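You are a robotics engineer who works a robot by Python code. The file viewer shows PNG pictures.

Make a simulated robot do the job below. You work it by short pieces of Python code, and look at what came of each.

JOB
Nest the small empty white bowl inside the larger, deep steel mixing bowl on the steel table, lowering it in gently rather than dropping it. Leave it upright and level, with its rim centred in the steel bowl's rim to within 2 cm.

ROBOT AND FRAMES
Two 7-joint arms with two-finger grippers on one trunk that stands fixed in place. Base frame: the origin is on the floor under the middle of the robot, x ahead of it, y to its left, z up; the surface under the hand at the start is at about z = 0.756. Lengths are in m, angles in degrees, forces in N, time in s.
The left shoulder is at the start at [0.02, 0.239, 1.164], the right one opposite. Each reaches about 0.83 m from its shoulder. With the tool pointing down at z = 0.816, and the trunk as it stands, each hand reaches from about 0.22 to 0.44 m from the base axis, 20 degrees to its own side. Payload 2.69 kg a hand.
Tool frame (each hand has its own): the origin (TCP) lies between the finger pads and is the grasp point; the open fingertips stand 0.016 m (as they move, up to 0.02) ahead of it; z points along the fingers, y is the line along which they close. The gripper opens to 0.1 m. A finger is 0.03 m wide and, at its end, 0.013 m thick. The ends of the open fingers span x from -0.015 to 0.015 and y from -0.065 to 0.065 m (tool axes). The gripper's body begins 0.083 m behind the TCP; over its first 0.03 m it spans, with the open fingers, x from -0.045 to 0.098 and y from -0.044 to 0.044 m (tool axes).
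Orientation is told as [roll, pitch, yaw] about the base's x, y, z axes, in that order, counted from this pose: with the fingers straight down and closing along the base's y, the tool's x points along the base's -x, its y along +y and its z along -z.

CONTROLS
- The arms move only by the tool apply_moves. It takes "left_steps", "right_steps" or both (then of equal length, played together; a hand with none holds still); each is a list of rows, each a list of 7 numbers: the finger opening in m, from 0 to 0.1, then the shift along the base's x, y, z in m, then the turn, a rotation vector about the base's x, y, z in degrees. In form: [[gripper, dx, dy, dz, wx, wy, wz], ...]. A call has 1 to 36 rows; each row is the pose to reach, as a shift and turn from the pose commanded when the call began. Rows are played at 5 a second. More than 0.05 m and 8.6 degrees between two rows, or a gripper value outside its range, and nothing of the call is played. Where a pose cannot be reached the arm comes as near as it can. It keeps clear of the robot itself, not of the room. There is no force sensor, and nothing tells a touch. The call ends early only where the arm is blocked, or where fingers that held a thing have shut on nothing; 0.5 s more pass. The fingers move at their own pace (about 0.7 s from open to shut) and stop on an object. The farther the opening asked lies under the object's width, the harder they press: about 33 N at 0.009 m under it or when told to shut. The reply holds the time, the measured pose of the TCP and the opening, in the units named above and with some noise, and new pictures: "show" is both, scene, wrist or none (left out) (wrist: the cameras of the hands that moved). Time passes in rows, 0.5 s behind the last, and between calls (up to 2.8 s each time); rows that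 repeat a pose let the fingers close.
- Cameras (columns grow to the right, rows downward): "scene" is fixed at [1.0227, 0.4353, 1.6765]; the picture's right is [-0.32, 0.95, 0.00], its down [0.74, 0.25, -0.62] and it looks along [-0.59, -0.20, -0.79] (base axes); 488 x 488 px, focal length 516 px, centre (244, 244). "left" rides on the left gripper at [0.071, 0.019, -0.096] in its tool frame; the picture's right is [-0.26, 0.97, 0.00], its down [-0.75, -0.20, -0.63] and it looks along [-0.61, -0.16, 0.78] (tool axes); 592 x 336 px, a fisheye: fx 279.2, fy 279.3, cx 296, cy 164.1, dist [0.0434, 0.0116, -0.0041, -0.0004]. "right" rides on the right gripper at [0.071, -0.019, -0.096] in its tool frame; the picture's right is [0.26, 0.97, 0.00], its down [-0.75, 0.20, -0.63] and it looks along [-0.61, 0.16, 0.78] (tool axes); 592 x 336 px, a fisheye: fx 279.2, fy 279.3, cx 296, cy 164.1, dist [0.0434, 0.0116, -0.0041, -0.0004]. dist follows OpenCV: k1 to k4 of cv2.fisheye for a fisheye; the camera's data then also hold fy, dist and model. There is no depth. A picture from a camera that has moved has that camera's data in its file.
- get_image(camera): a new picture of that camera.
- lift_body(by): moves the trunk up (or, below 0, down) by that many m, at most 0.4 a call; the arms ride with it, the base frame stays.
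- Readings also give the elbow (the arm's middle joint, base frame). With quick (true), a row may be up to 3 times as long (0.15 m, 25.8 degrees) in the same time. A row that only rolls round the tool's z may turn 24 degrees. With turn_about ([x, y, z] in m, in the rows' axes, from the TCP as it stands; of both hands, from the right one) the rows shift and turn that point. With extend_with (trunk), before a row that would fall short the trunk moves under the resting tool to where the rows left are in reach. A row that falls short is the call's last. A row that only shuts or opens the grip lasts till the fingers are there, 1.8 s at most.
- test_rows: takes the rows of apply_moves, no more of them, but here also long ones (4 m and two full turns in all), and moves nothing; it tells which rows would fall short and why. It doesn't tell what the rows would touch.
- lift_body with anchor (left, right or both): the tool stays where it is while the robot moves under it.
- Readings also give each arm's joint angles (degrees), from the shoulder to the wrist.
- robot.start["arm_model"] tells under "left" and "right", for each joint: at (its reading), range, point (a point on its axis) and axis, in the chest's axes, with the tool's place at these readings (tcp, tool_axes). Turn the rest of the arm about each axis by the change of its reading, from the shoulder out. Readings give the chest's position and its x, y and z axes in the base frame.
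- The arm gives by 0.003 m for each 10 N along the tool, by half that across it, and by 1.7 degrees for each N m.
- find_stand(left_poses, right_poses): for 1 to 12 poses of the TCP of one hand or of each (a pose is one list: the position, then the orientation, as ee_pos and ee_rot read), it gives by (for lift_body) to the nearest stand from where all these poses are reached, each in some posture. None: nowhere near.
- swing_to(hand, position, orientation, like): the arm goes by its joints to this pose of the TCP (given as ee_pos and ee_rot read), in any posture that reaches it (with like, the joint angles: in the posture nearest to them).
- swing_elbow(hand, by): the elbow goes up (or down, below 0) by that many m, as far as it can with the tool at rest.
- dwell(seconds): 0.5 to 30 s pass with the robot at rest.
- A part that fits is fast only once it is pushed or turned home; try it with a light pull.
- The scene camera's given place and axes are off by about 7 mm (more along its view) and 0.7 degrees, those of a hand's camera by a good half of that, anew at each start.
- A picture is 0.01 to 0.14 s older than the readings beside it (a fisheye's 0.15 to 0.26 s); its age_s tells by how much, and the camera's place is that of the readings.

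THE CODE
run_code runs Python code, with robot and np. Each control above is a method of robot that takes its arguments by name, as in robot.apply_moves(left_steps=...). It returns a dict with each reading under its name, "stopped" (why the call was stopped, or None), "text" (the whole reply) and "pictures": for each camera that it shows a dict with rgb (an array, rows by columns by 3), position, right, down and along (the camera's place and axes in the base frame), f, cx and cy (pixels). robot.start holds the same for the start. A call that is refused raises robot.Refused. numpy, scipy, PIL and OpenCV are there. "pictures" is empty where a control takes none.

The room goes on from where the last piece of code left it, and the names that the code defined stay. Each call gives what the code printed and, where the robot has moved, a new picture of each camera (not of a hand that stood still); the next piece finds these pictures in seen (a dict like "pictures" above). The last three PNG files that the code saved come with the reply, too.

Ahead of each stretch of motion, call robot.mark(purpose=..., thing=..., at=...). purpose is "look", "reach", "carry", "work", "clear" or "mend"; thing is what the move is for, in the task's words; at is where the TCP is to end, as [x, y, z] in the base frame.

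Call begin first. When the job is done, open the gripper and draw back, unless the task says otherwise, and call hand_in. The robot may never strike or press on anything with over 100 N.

Request:
begin()

```text
The code runs in /workdir/runs/start0.
clock: 0.0
left_ee_pos: [0.3183, 0.4753, 1.092]
left_ee_rot: [-0.1, -0.1, 0.0]
left_grip_width: 0.0998
left_joint angles: [171.1, 13.1, -37.1, 114.0, -5.3, -50.4, -35.4]
left_elbow: [0.09, 0.3304, 1.4665]
right_ee_pos: [0.3645, 0.0274, 1.1763]
right_ee_rot: [-0.1, 0.0, -0.1]
right_grip_width: 0.0999
right_joint angles: [129.6, 9.4, 84.3, 92.3, 128.0, 90.1, -99.0]
right_elbow: [0.2724, -0.2606, 1.3658]
trunk travel left (down, up): [-0.391, 0.299]
chest position: [0.0213, -0.0006, 1.164]
chest axes: [[0.9999, -0.0005, -0.0172], [0.0005, 1.0, -0.0001], [0.0172, 0.0001, 0.9999]]
at 0 s; pictures: scene, right, left
```

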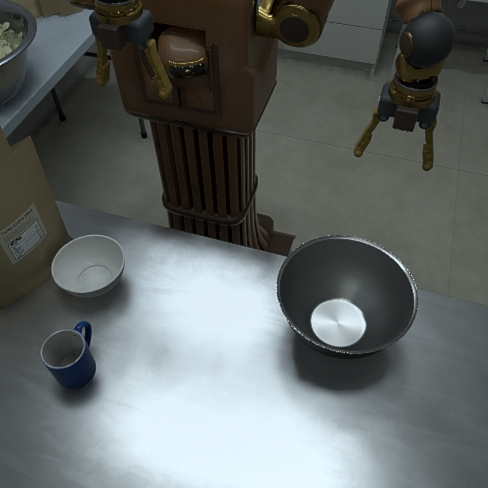

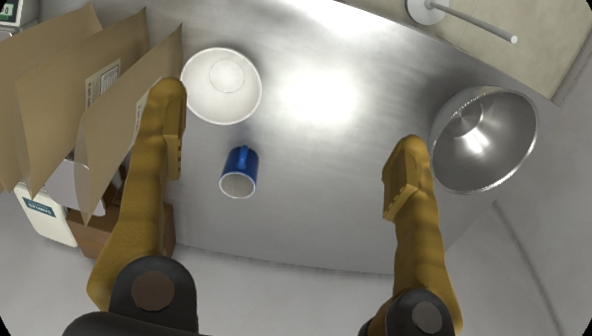

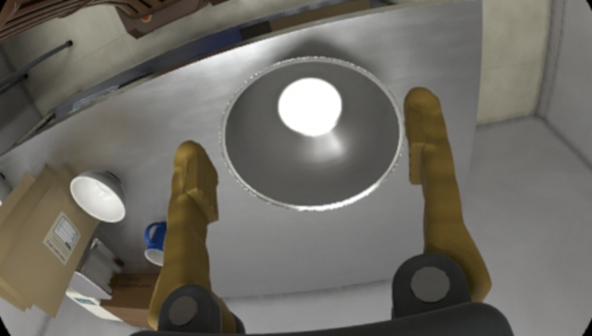

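```python
import cv2
from PIL import Image
S=robot.start
print(S.keys())
P0=S['pictures']
for k,p in P0.items():
    print(k,{a:b for a,b in p.items() if a!='rgb'})
    Image.fromarray(p['rgb']).resize((p['rgb'].shape[1]*3,p['rgb'].shape[0]*3),Image.LANCZOS).save(f'{k}0.png')
print(S['arm_model'])
```

```text
dict_keys(['stopped', 'text', 'clock', 'left_ee_pos', 'left_ee_rot', 'left_grip_width', 'left_joint angles', 'left_elbow', 'right_ee_pos', 'right_ee_rot', 'right_grip_width', 'right_joint angles', 'right_elbow', 'trunk travel left (down, up)', 'chest position', 'chest axes', 'pictures', 'arm_model'])
scene {'position': array([1.0227, 0.4353, 1.6765]), 'right': array([-0.319 ,  0.9478,  0.    ]), 'down': array([ 0.7446,  0.2506, -0.6187]), 'along': array([-0.5864, -0.1973, -0.7856]), 'f': 515.7, 'cx': 244.0, 'cy': 244.0, 'age_s': 0.121}
right {'position': array([0.2945, 0.0076, 1.2694]), 'right': array([-0.257 ,  0.9664, -0.0011]), 'down': array([0.7521, 0.2007, 0.6278]), 'along': array([ 0.6069,  0.1605, -0.7784]), 'f': 279.2, 'cx': 296.0, 'cy': 164.1, 'fy': 279.3, 'dist': array([ 0.0434,  0.0116, -0.0041, -0.0004]), 'model': 'fisheye', 'age_s': 0.182}
left {'position': array([0.2462, 0.4929, 1.1885]), 'right': array([ 0.2571,  0.9664, -0.0031]), 'down': array([ 0.7503, -0.1977,  0.6309]), 'along': array([ 0.6091, -0.1646, -0.7759]), 'f': 279.2, 'cx': 296.0, 'cy': 164.1, 'fy': 279.3, 'dist': array([ 0.0434,  0.0116, -0.0041, -0.0004]), 'model': 'fisheye', 'age_s': 0.22}
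{'left': {'at': [171.13, 13.06, -37.11, 114.05, -5.31, -50.43, -35.44], 'range': [[-66.0, 170.0], [-23.0, 147.0], [-147.0, 147.0], [2.0, 144.0], [-164.0, 164.0], [-115.0, 115.0], [-172.0, 172.0]], 'point': [[0.0, 0.1697, 0.0004], [0.0, 0.2387, 0.0004], [0.0129, 0.2606, 0.0938], [0.0659, 0.329, 0.3043], [0.1407, 0.3845, 0.2687], [0.2722, 0.4745, 0.144], [0.2741, 0.4743, 0.089]], 'axis': [[0.0, -1.0, -0.0001], [-0.9905, 0.0, 0.1372], [-0.1337, -0.2259, -0.9649], [-0.6224, 0.7769, -0.0956], [-0.6498, -0.4447, 0.6164], [0.5793, -0.8148, 0.0229], [-0.0347, 0.0035, 0.9994]], 'slides': [False, False, False, False, False, False, False], 'tcp': [0.2793, 0.4738, -0.0609], 'tool_axes': [[-0.9994, 0.0001, -0.0347], [0.0003, 1.0, -0.0034], [0.0347, -0.0035, -0.9994]]}, 'right': {'at': [129.55, 9.42, 84.34, 92.34, 127.98, 90.08, -99.01], 'range': [[-66.0, 170.0], [-23.0, 147.0], [-147.0, 147.0], [2.0, 144.0], [-164.0, 164.0], [-115.0, 115.0], [-172.0, 172.0]], 'point': [[0.0, -0.1699, 0.0004], [0.0, -0.2389, 0.0004], [0.0725, -0.2547, 0.0624], [0.2472, -0.2626, 0.208], [0.2846, -0.1722, 0.2275], [0.3164, 0.0276, 0.2284], [0.3182, 0.0275, 0.1735]], 'axis': [[0.0, -1.0, -0.0001], [0.6499, 0.0, -0.76], [0.7497, -0.1637, 0.6412], [-0.6345, 0.0973, 0.7668], [0.1571, 0.9876, 0.0047], [-0.987, 0.1572, -0.0341], [0.0342, -0.0021, -0.9994]], 'slides': [False, False, False, False, False, False, False], 'tcp': [0.3234, 0.0272, 0.0235], 'tool_axes': [[-0.9994, 0.0005, -0.0342], [0.0006, 1.0, -0.0021], [0.0342, -0.0021, -0.9994]]}}
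at 0 s; pictures: scene0.png, right0.png, left0.png
```

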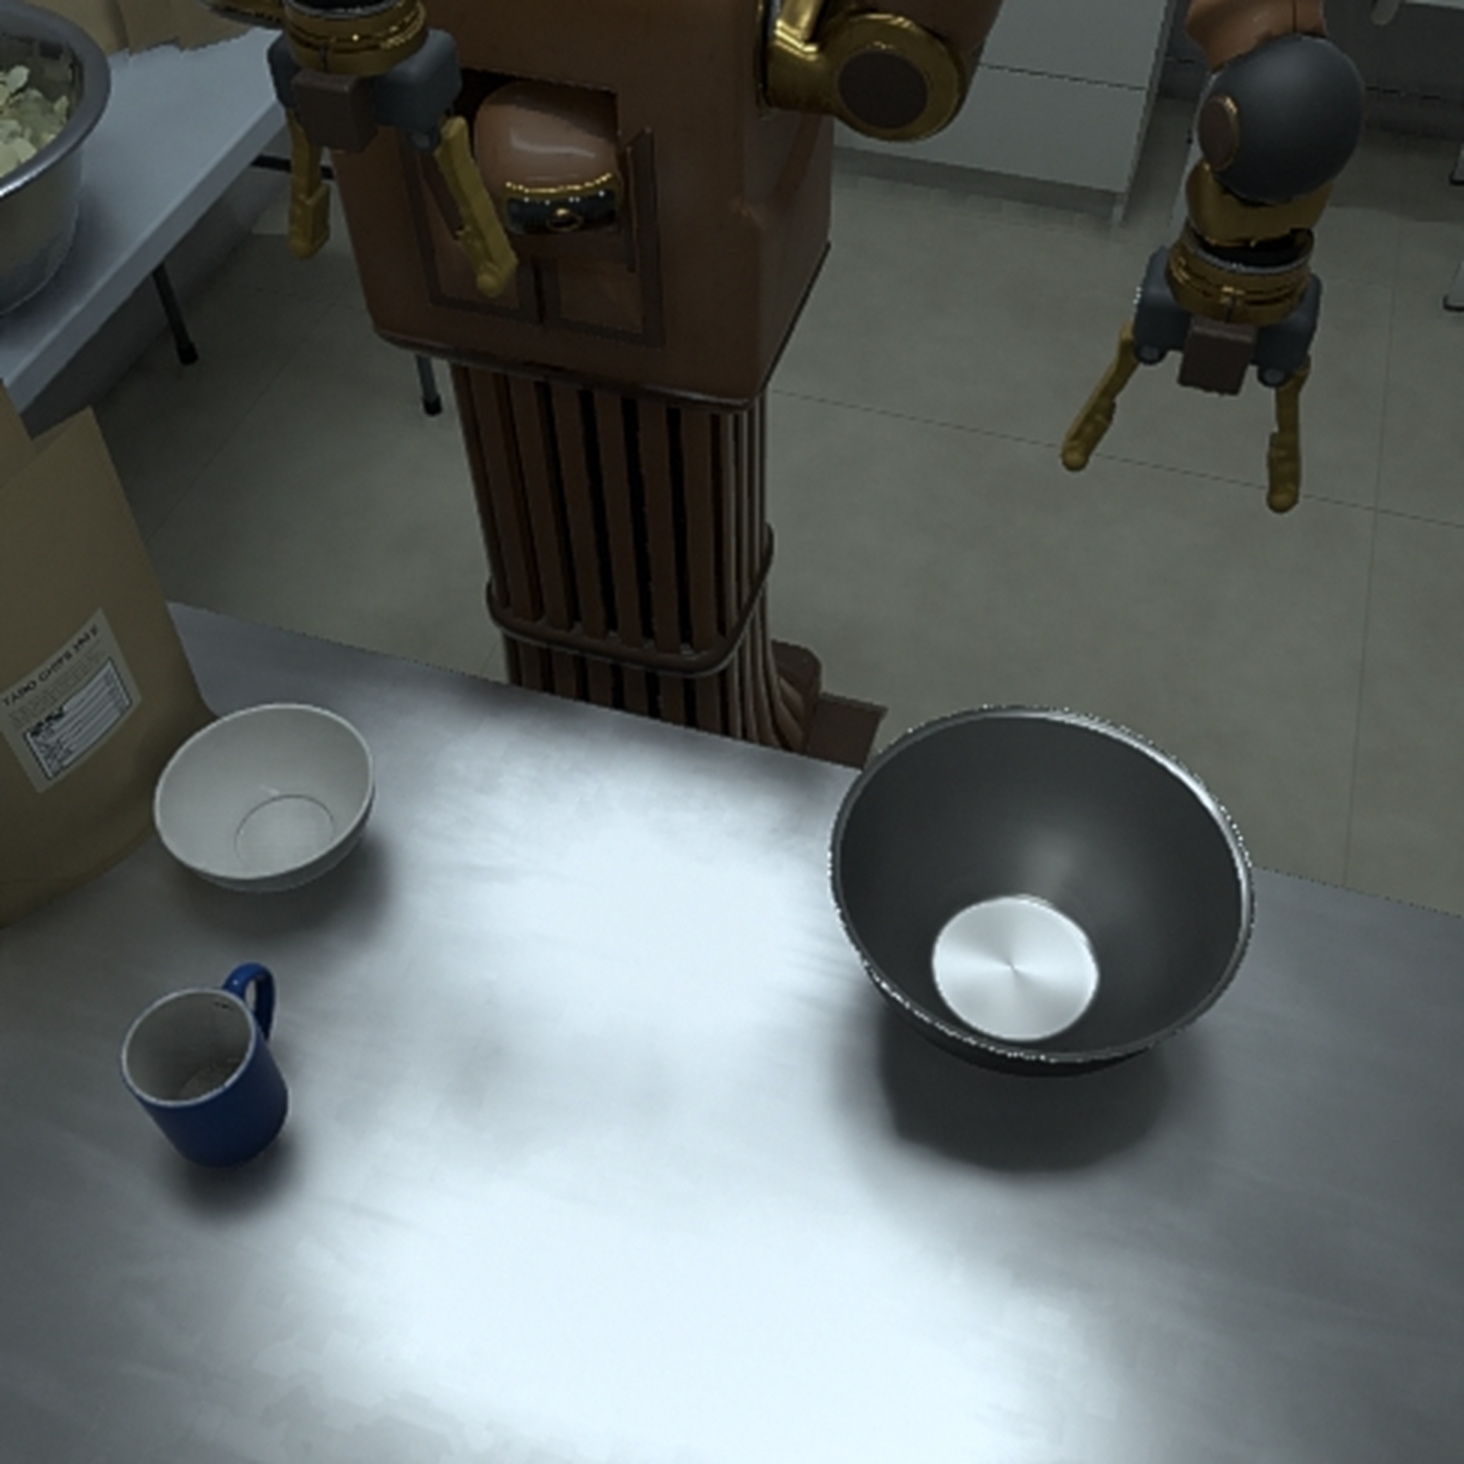

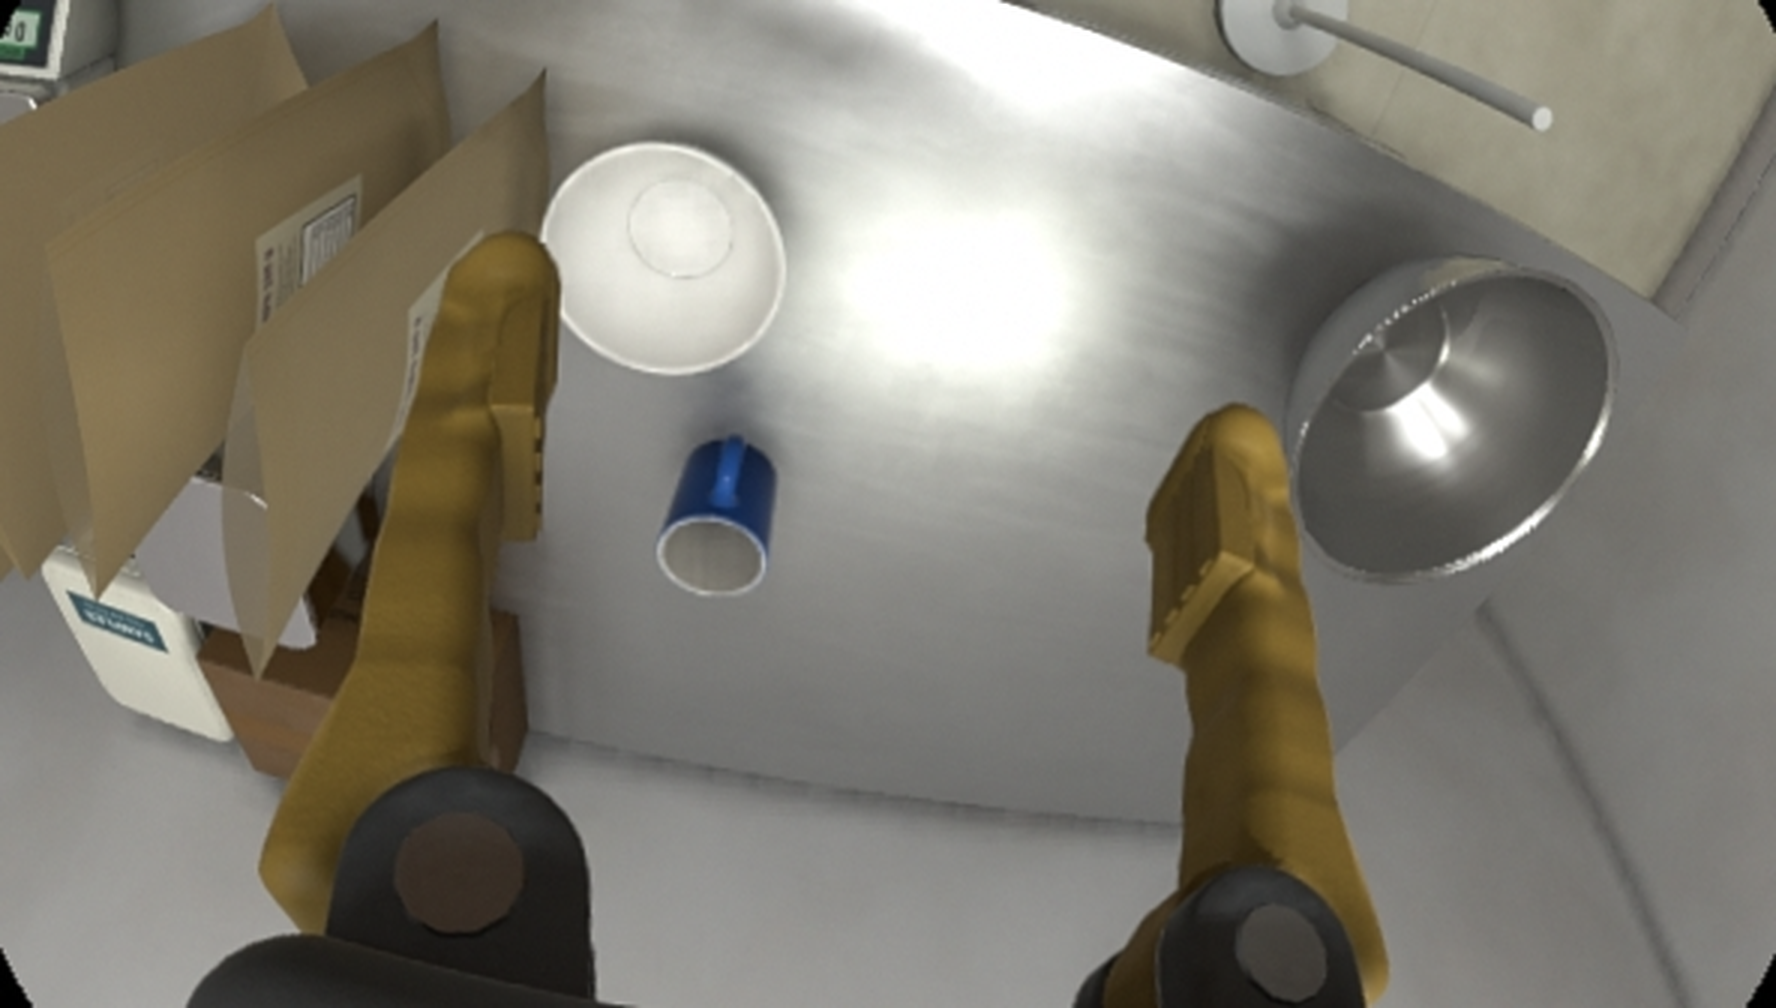

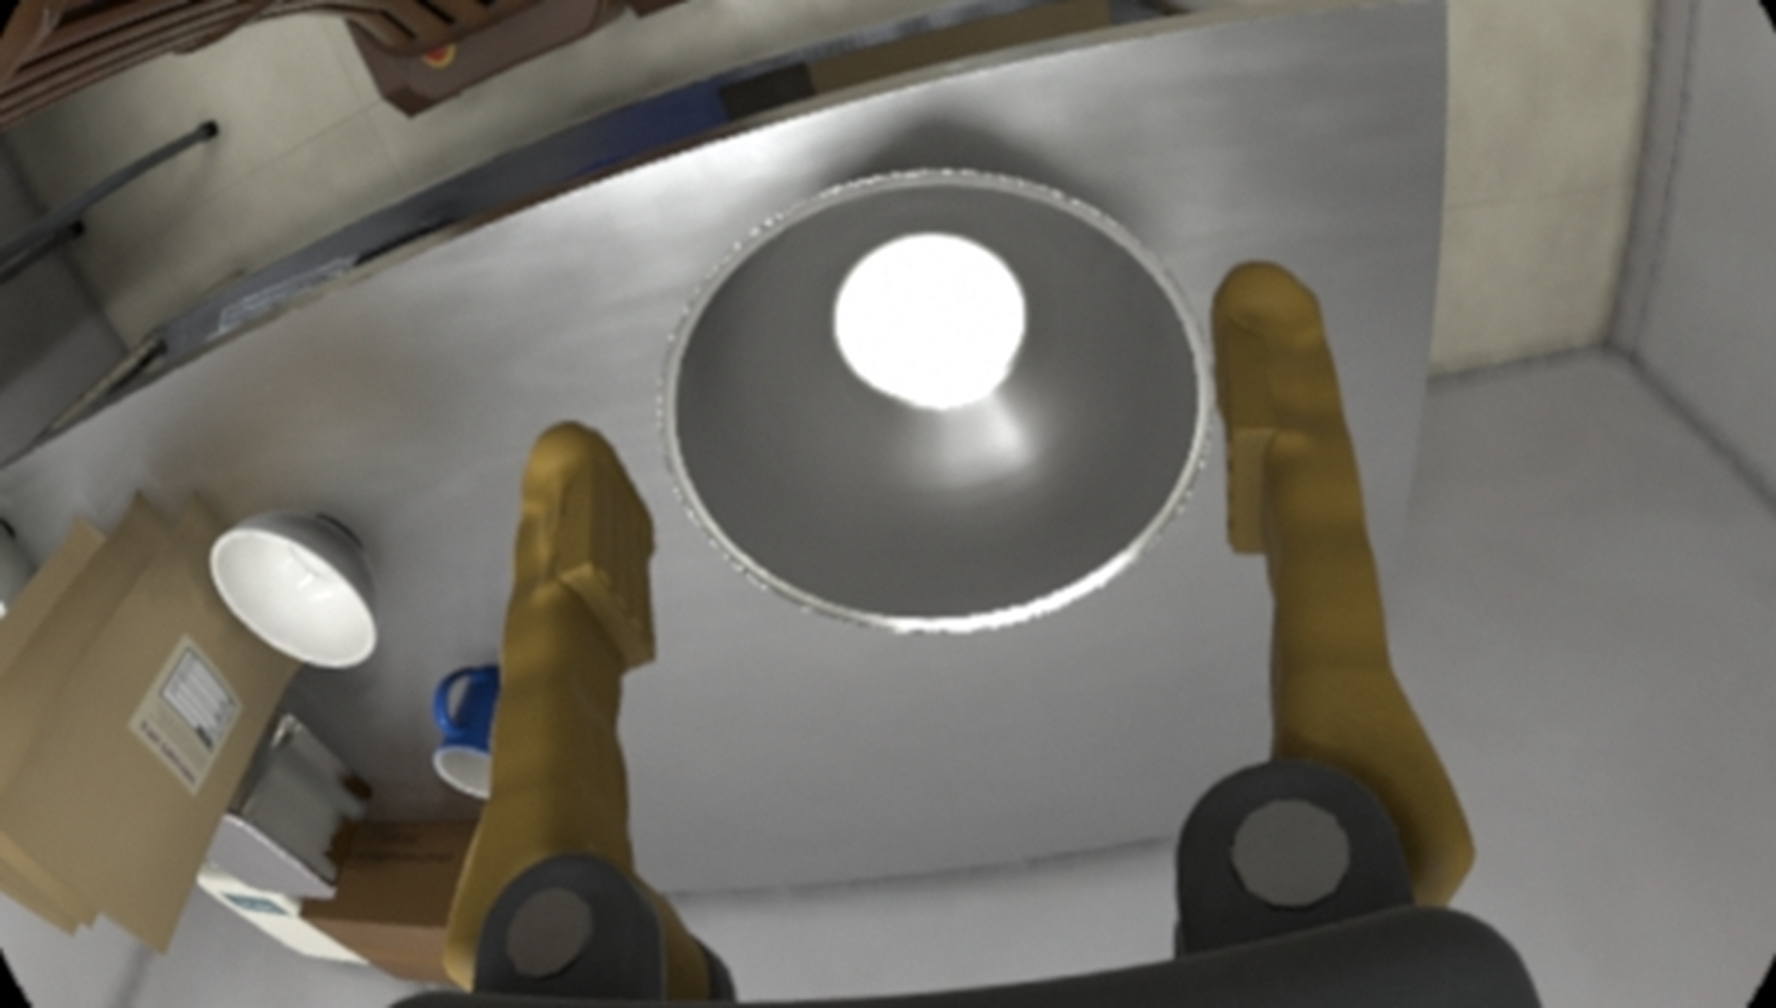

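```python
from scipy.optimize import least_squares
from scipy.spatial.transform import Rotation as Rot
def proj(p,X):
    X=np.atleast_2d(X)-p['position']
    x=X@p['right'];y=X@p['down'];z=X@p['along']
    if p.get('model')=='fisheye':
        r=np.hypot(x,y);th=np.arctan2(r,z);k=p['dist']
        td=th*(1+k[0]*th**2+k[1]*th**4+k[2]*th**6+k[3]*th**8)
        return np.c_[p['cx']+p['f']*td*x/r,p['cy']+p['fy']*td*y/r]
    return np.c_[p['cx']+p['f']*x/z,p['cy']+p['f']*y/z]
def ray(p,uv):
    uv=np.atleast_2d(uv).astype(float)
    x=(uv[:,0]-p['cx'])/p['f'];y=(uv[:,1]-p['cy'])/p.get('fy',p['f'])
    if p.get('model')=='fisheye':
        td=np.hypot(x,y);th=td.copy();k=p['dist']
        for i in range(20): th=td/(1+k[0]*th**2+k[1]*th**4+k[2]*th**6+k[3]*th**8)
        d=np.c_[np.sin(th)*x/td,np.sin(th)*y/td,np.cos(th)]
    else: d=np.c_[x,y,np.ones_like(x)]
    d=d@np.array([p['right'],p['down'],p['along']])
    return d/np.linalg.norm(d,axis=1)[:,None]
def onz(p,uv,z):
    d=ray(p,uv);return p['position']+d*((z-p['position'][2])/d[:,2])[:,None]
def circ(c,n=360):
    t=np.linspace(0,2*np.pi,n,endpoint=False)
    return np.c_[c[0]+c[3]*np.cos(t),c[1]+c[3]*np.sin(t),np.full(n,c[2])]
def fitc(obs,c0):
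    def res(c):
        o=[]
        for p,uv in obs:
            X=onz(p,uv,c[2]); o+=list((np.hypot(X[:,0]-c[0],X[:,1]-c[1])-c[3]))
        return np.array(o)
    r=least_squares(res,c0);return r.x,np.sqrt(np.mean(r.fun**2))
def u3(a): return (np.array(a,float)+0.5)/3-0.5
W={'scene':u3([(155,810),(170,762),(215,722),(285,703),(340,717),(370,750),(376,785),(360,825),(315,865),(255,882),(200,870),(168,845)]),
'right':u3([(541,235),(560,185),(600,154),(655,142),(715,156),(765,202),(786,265),(772,318),(730,361),(670,375),(610,358),(570,325)]),
'left':u3([(211,560),(222,535),(255,527),(300,543),(345,577),(373,620),(372,650),(340,666),(290,655),(245,622),(218,585)])}
B={'scene':u3([(829,865),(850,795),(910,732),(1010,705),(1100,715),(1180,765),(1235,830),(1254,905),(1235,975),(1170,1037),(1060,1063),(960,1043),(885,990),(840,925)]),
'right':u3([(1292,470),(1310,400),(1370,325),(1450,278),(1520,267),(1585,295),(1616,365),(1605,440),(1555,515),(1480,568),(1400,584),(1330,562)]),
'left':u3([(660,410),(680,320),(740,243),(830,190),(940,168),(1060,190),(1150,250),(1200,330),(1213,410),(1195,490),(1140,563),(1050,615),(940,633),(820,615),(730,563),(675,490)])}
for nm,D,c0 in (('white',W,[.45,-.05,.82,.07]),('steel',B,[.4,.4,.88,.12])):
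    print(nm,fitc([(P0[k],D[k]) for k in D],c0))
    for a,b in (('scene','right'),('scene','left'),('left','right')):
        print(a,b,fitc([(P0[k],D[k]) for k in (a,b)],c0))
Wf={'scene':u3([(235,838),(248,810),(285,795),(320,803),(333,828)]),'right':u3([(628,225),(645,190),(680,179),(718,197),(733,235),(718,268),(685,278),(645,262)])}
print('white floor',fitc([(P0[k],Wf[k]) for k in Wf],[.45,-.05,.77,.03]))
Bf={'scene':u3([(932,965),(955,915),(1020,896),(1078,920),(1099,970),(1075,1023),(1020,1040),(960,1020)]),'left':u3([(835,320),(862,260),(930,234),(995,255),(1025,315),(1005,375),(940,408),(865,382)]),'right':u3([(1447,345),(1430,385),(1380,411),(1340,404),(1441,308)])}
print('steel floor',fitc([(P0[k],Bf[k]) for k in Bf],[.4,.4,.77,.05]))
```

```text
white (array([ 0.52451966, -0.07420318,  0.80863122,  0.07661286]), np.float64(0.0036585544044286126))
scene right (array([ 0.52159805, -0.07658562,  0.80372384,  0.07688795]), np.float64(0.0009252910495288971))
scene left (array([ 0.52749432, -0.07029232,  0.81172179,  0.07601904]), np.float64(0.0018817885284720046))
left right (array([ 0.52476839, -0.0746594 ,  0.80832002,  0.07706741]), np.float64(0.004412449057742593))
steel (array([0.4673738 , 0.45112063, 0.87536962, 0.13080429]), np.float64(0.004610723141237916))
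scene right (array([0.46469194, 0.44775136, 0.87554502, 0.13085908]), np.float64(0.0031606946961018267))
scene left (array([0.46884164, 0.45226429, 0.87871578, 0.12946806]), np.float64(0.0037284183046651454))
left right (array([0.47105026, 0.45502661, 0.87056228, 0.13292533]), np.float64(0.004358518251034819))
white floor (array([ 0.52113314, -0.07728151,  0.74656627,  0.03577224]), np.float64(0.0010086747378204048))
steel floor (array([0.46651503, 0.45247807, 0.75725273, 0.05528831]), np.float64(0.0038153448429715))
at 0 s; pictures: none, as the robot has not moved
```

```python
from PIL import ImageDraw
def crop(p,box,s,name,curves=(),gam=1.0,grid=10,rgb=None):
    im=(p['rgb'] if rgb is None else rgb)
    im=(255*(im/255.0)**gam).clip(0,255).astype(np.uint8)
    I=Image.fromarray(im).crop(box).resize(((box[2]-box[0])*s,(box[3]-box[1])*s),Image.BICUBIC)
    d=ImageDraw.Draw(I)
    f=lambda u,v:((u+0.5-box[0])*s,(v+0.5-box[1])*s)
    if grid:
        for u in range(-(-box[0]//grid)*grid,box[2],grid):
            x,_=f(u,0);d.line([(x,0),(x,8)],fill='red');d.text((x+2,8),str(u),fill='red')
            for v in range(-(-box[1]//grid)*grid,box[3],grid):
                x,y=f(u,v);d.ellipse([x-1,y-1,x+1,y+1],fill='red')
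        for v in range(-(-box[1]//grid)*grid,box[3],grid):
            _,y=f(0,v);d.line([(0,y),(8,y)],fill='red');d.text((10,y-5),str(v),fill='red')
    for X,col in curves:
        for u,v in proj(p,X):
            x,y=f(u,v);d.ellipse([x-1,y-1,x+1,y+1],fill=col)
    I.save(name)
crop(P0['scene'],(345,50,455,180),10,'a.png',gam=0.6)
crop(P0['left'],(60,160,140,230),14,'b.png',gam=1.0)
crop(P0['scene'],(40,225,140,310),12,'c.png',gam=0.8)
```

```text
at 0 s; pictures: a.png, b.png, c.png
```

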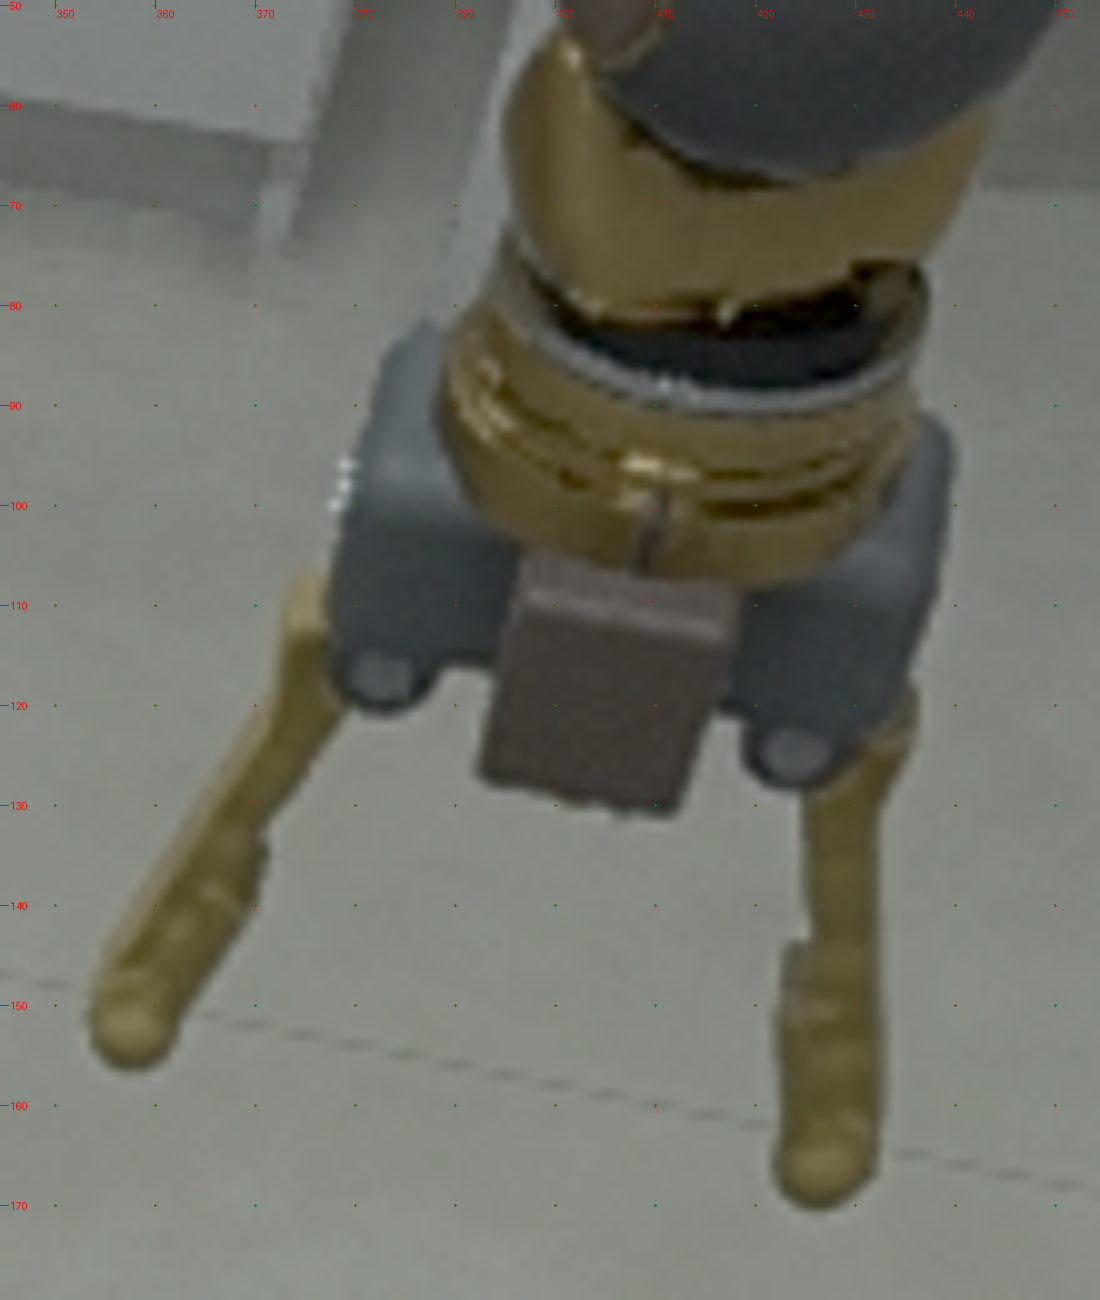

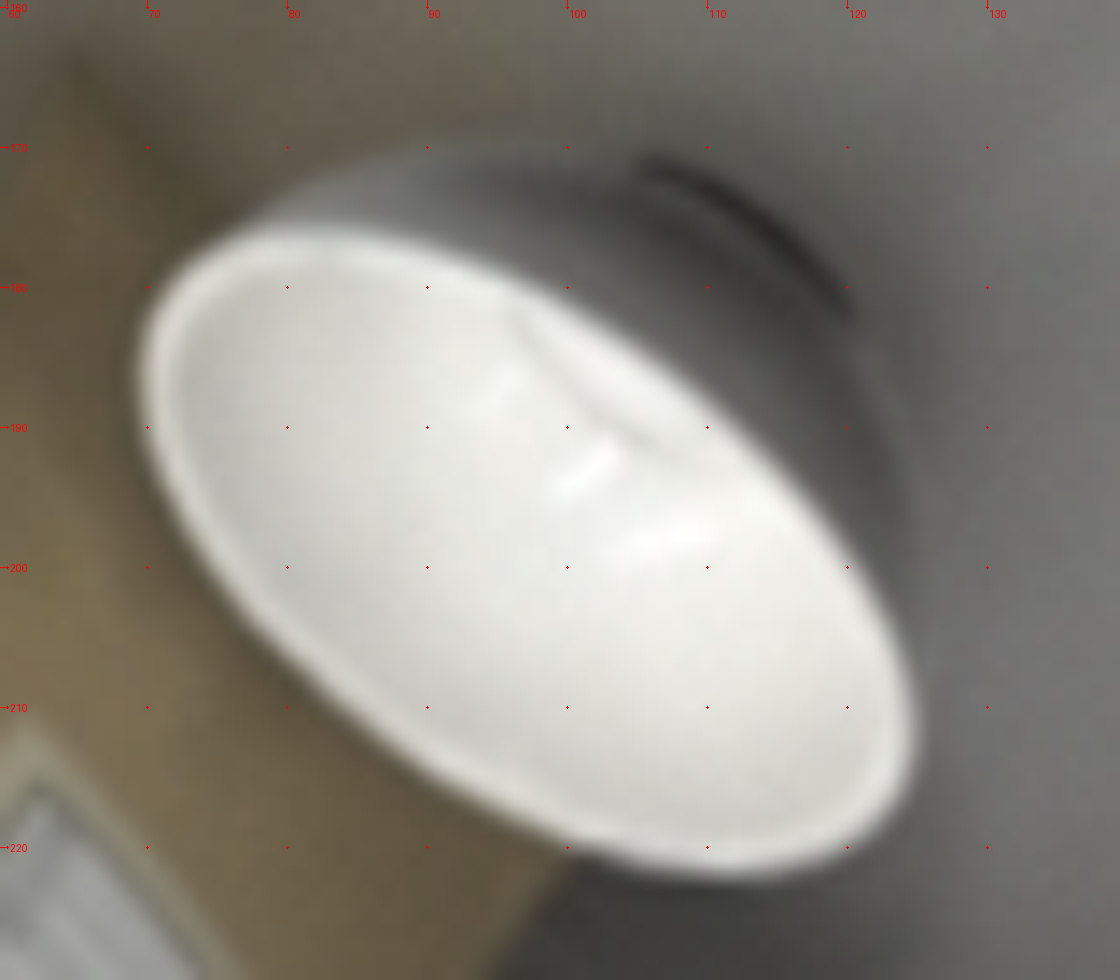

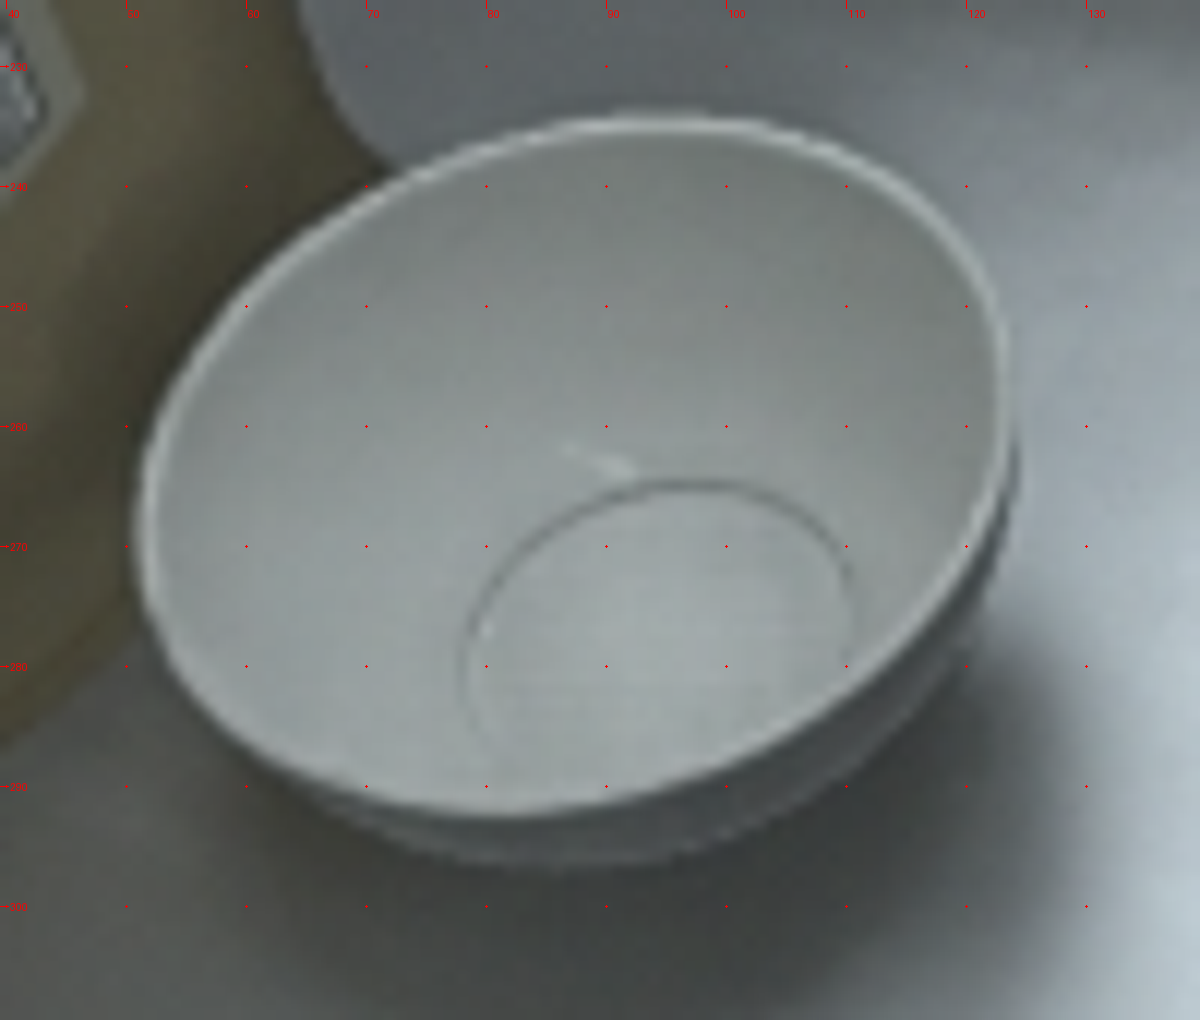

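```python
crop(P0['scene'],(265,225,430,370),8,'a.png',gam=0.6)
crop(P0['right'],(420,75,550,205),10,'b.png',gam=1.0)
crop(P0['left'],(210,45,415,220),7,'c.png',gam=1)
```

```text
at 0 s; pictures: a.png, b.png, c.png
```

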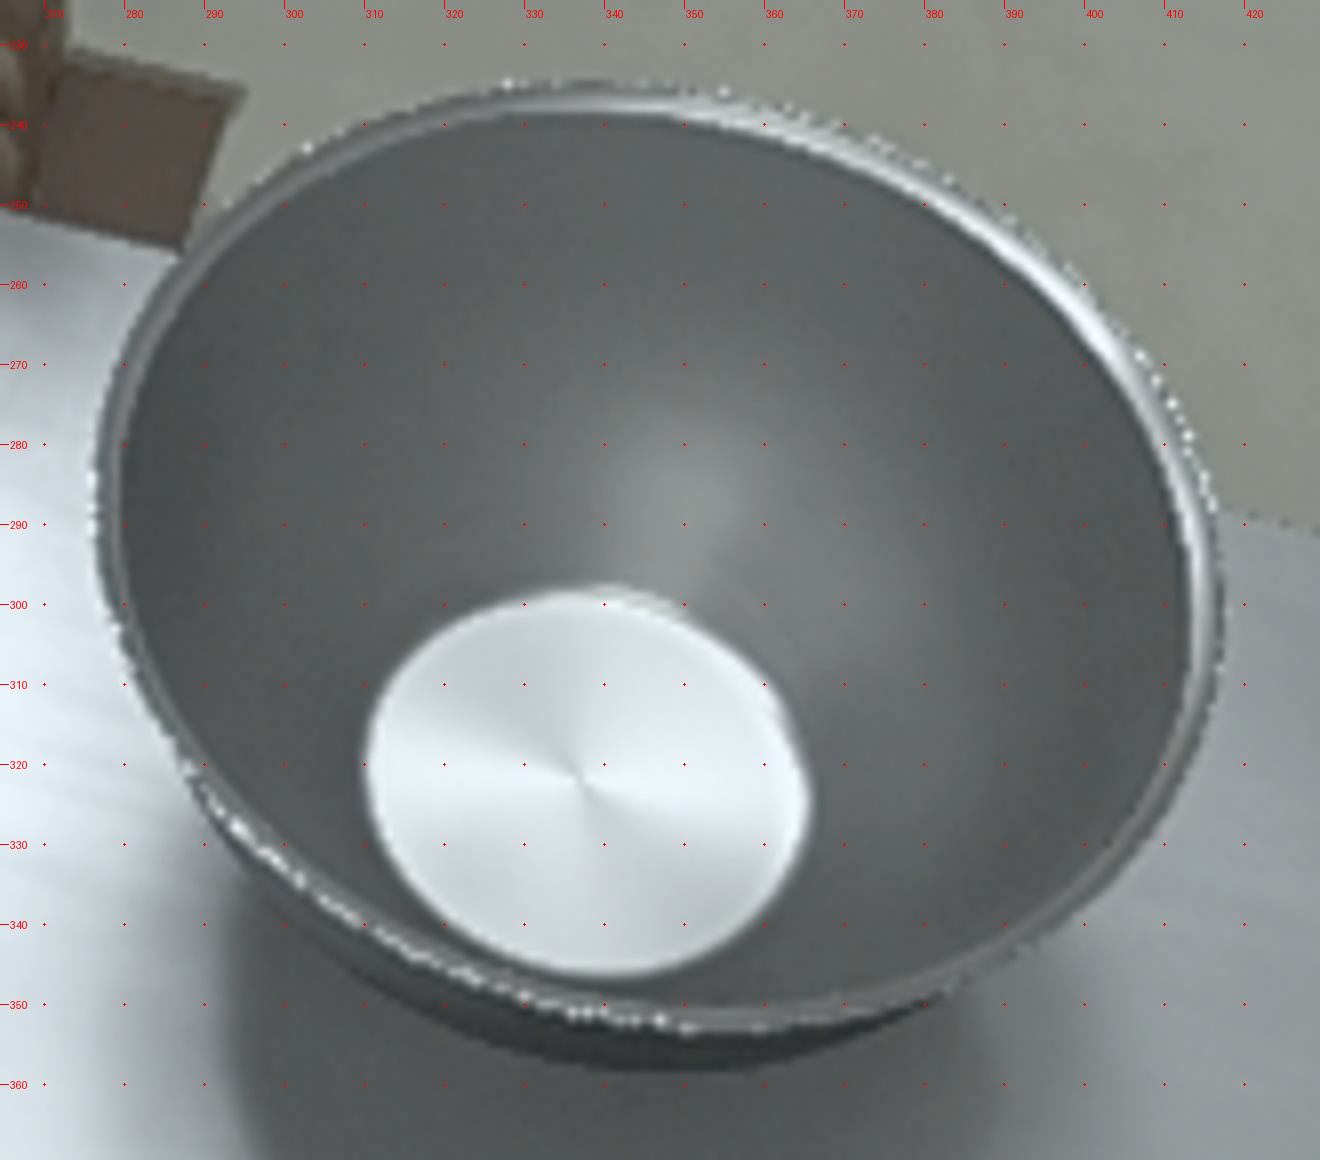

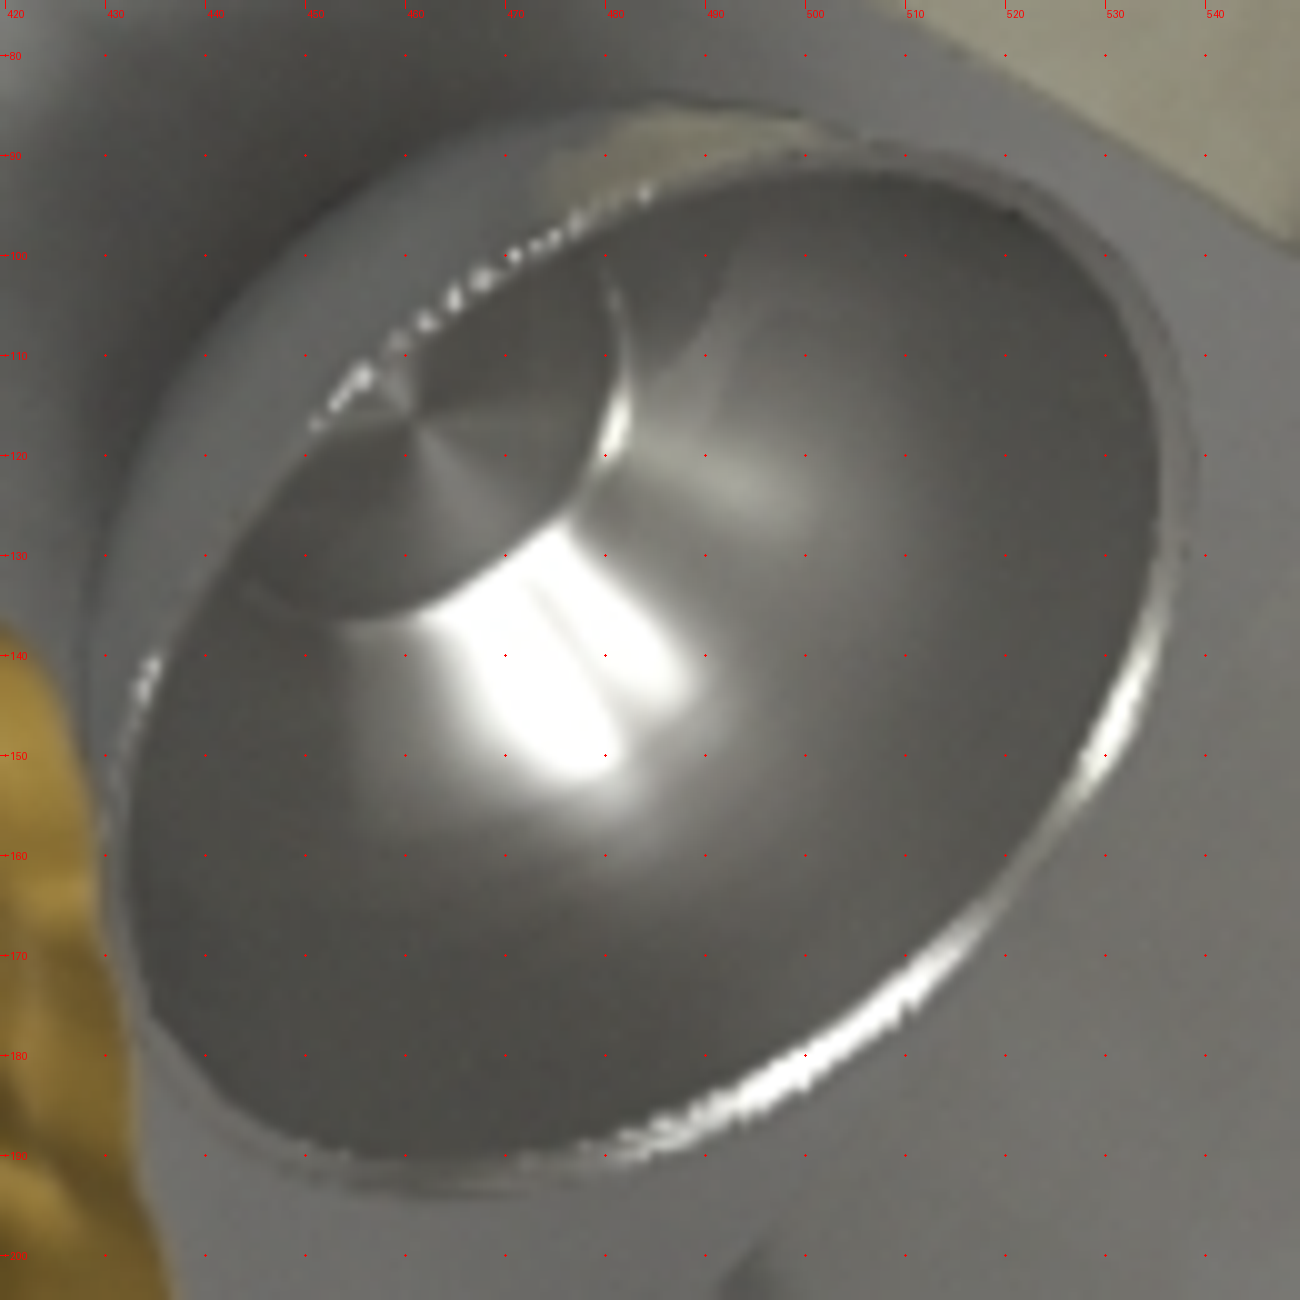

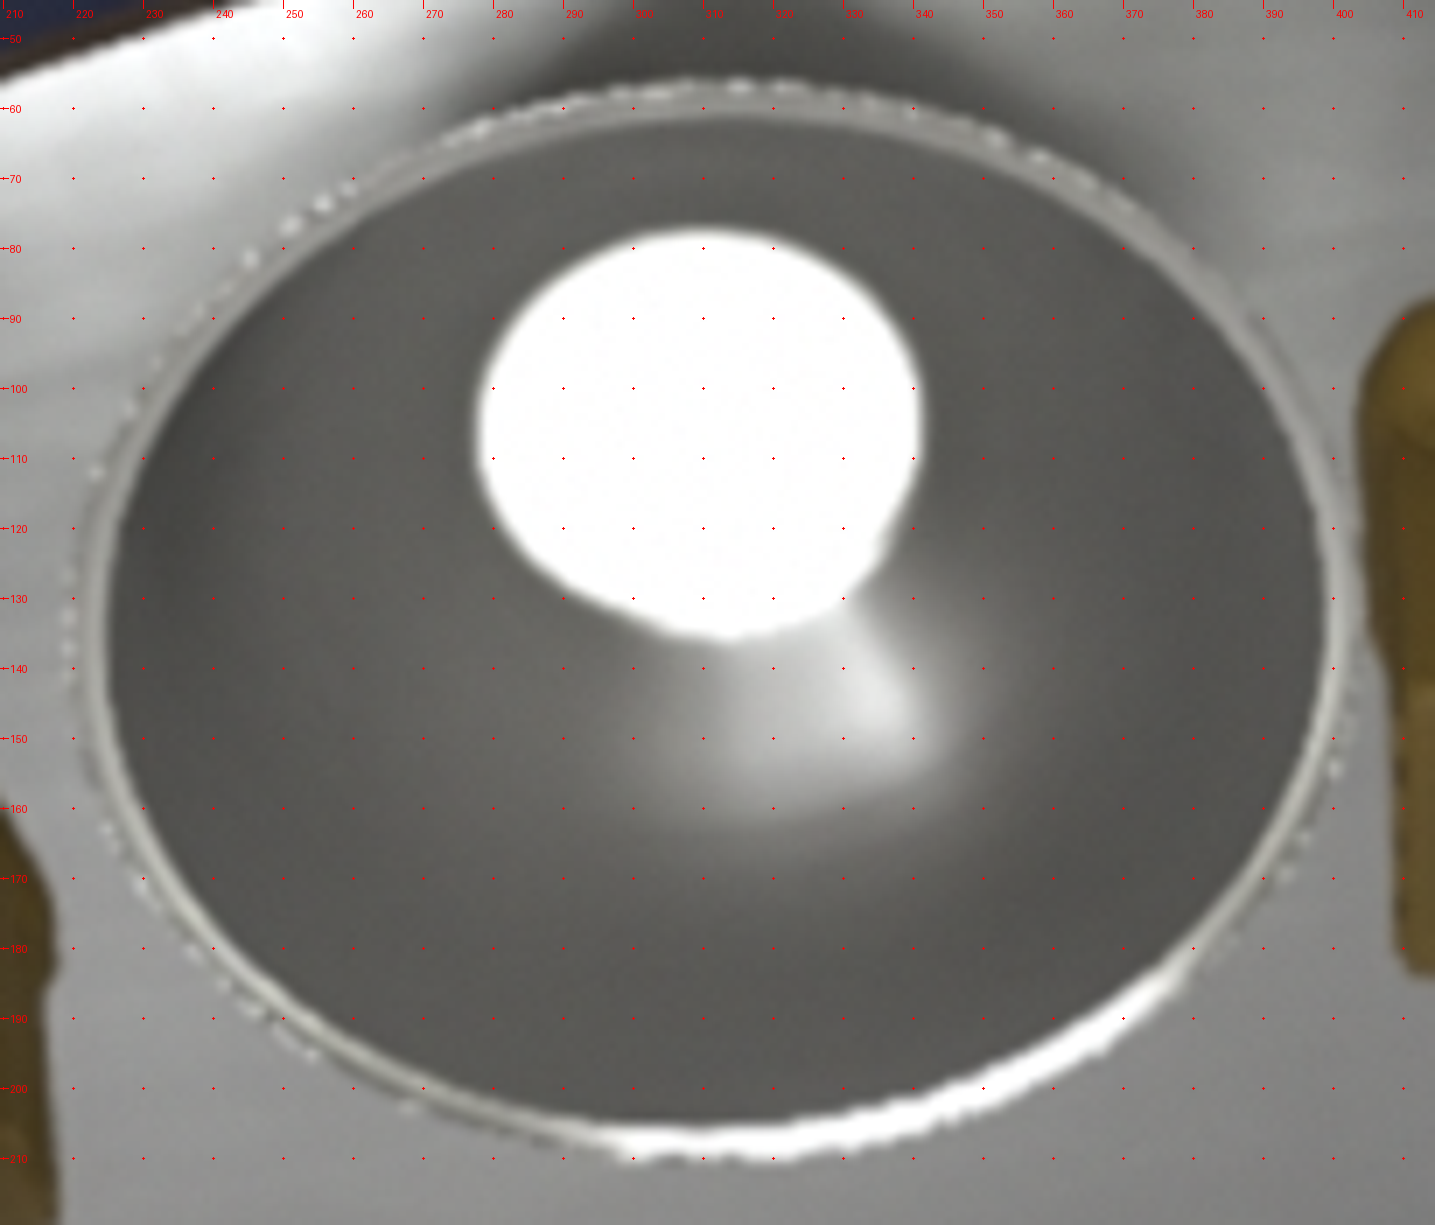

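```python
crop(P0['scene'],(80,0,190,110),10,'a.png',gam=0.6)
crop(P0['right'],(170,35,275,205),8,'b.png',gam=2.0)
crop(P0['scene'],(30,310,110,400),12,'c.png',gam=0.7)
```

```text
at 0 s; pictures: a.png, b.png, c.png
```

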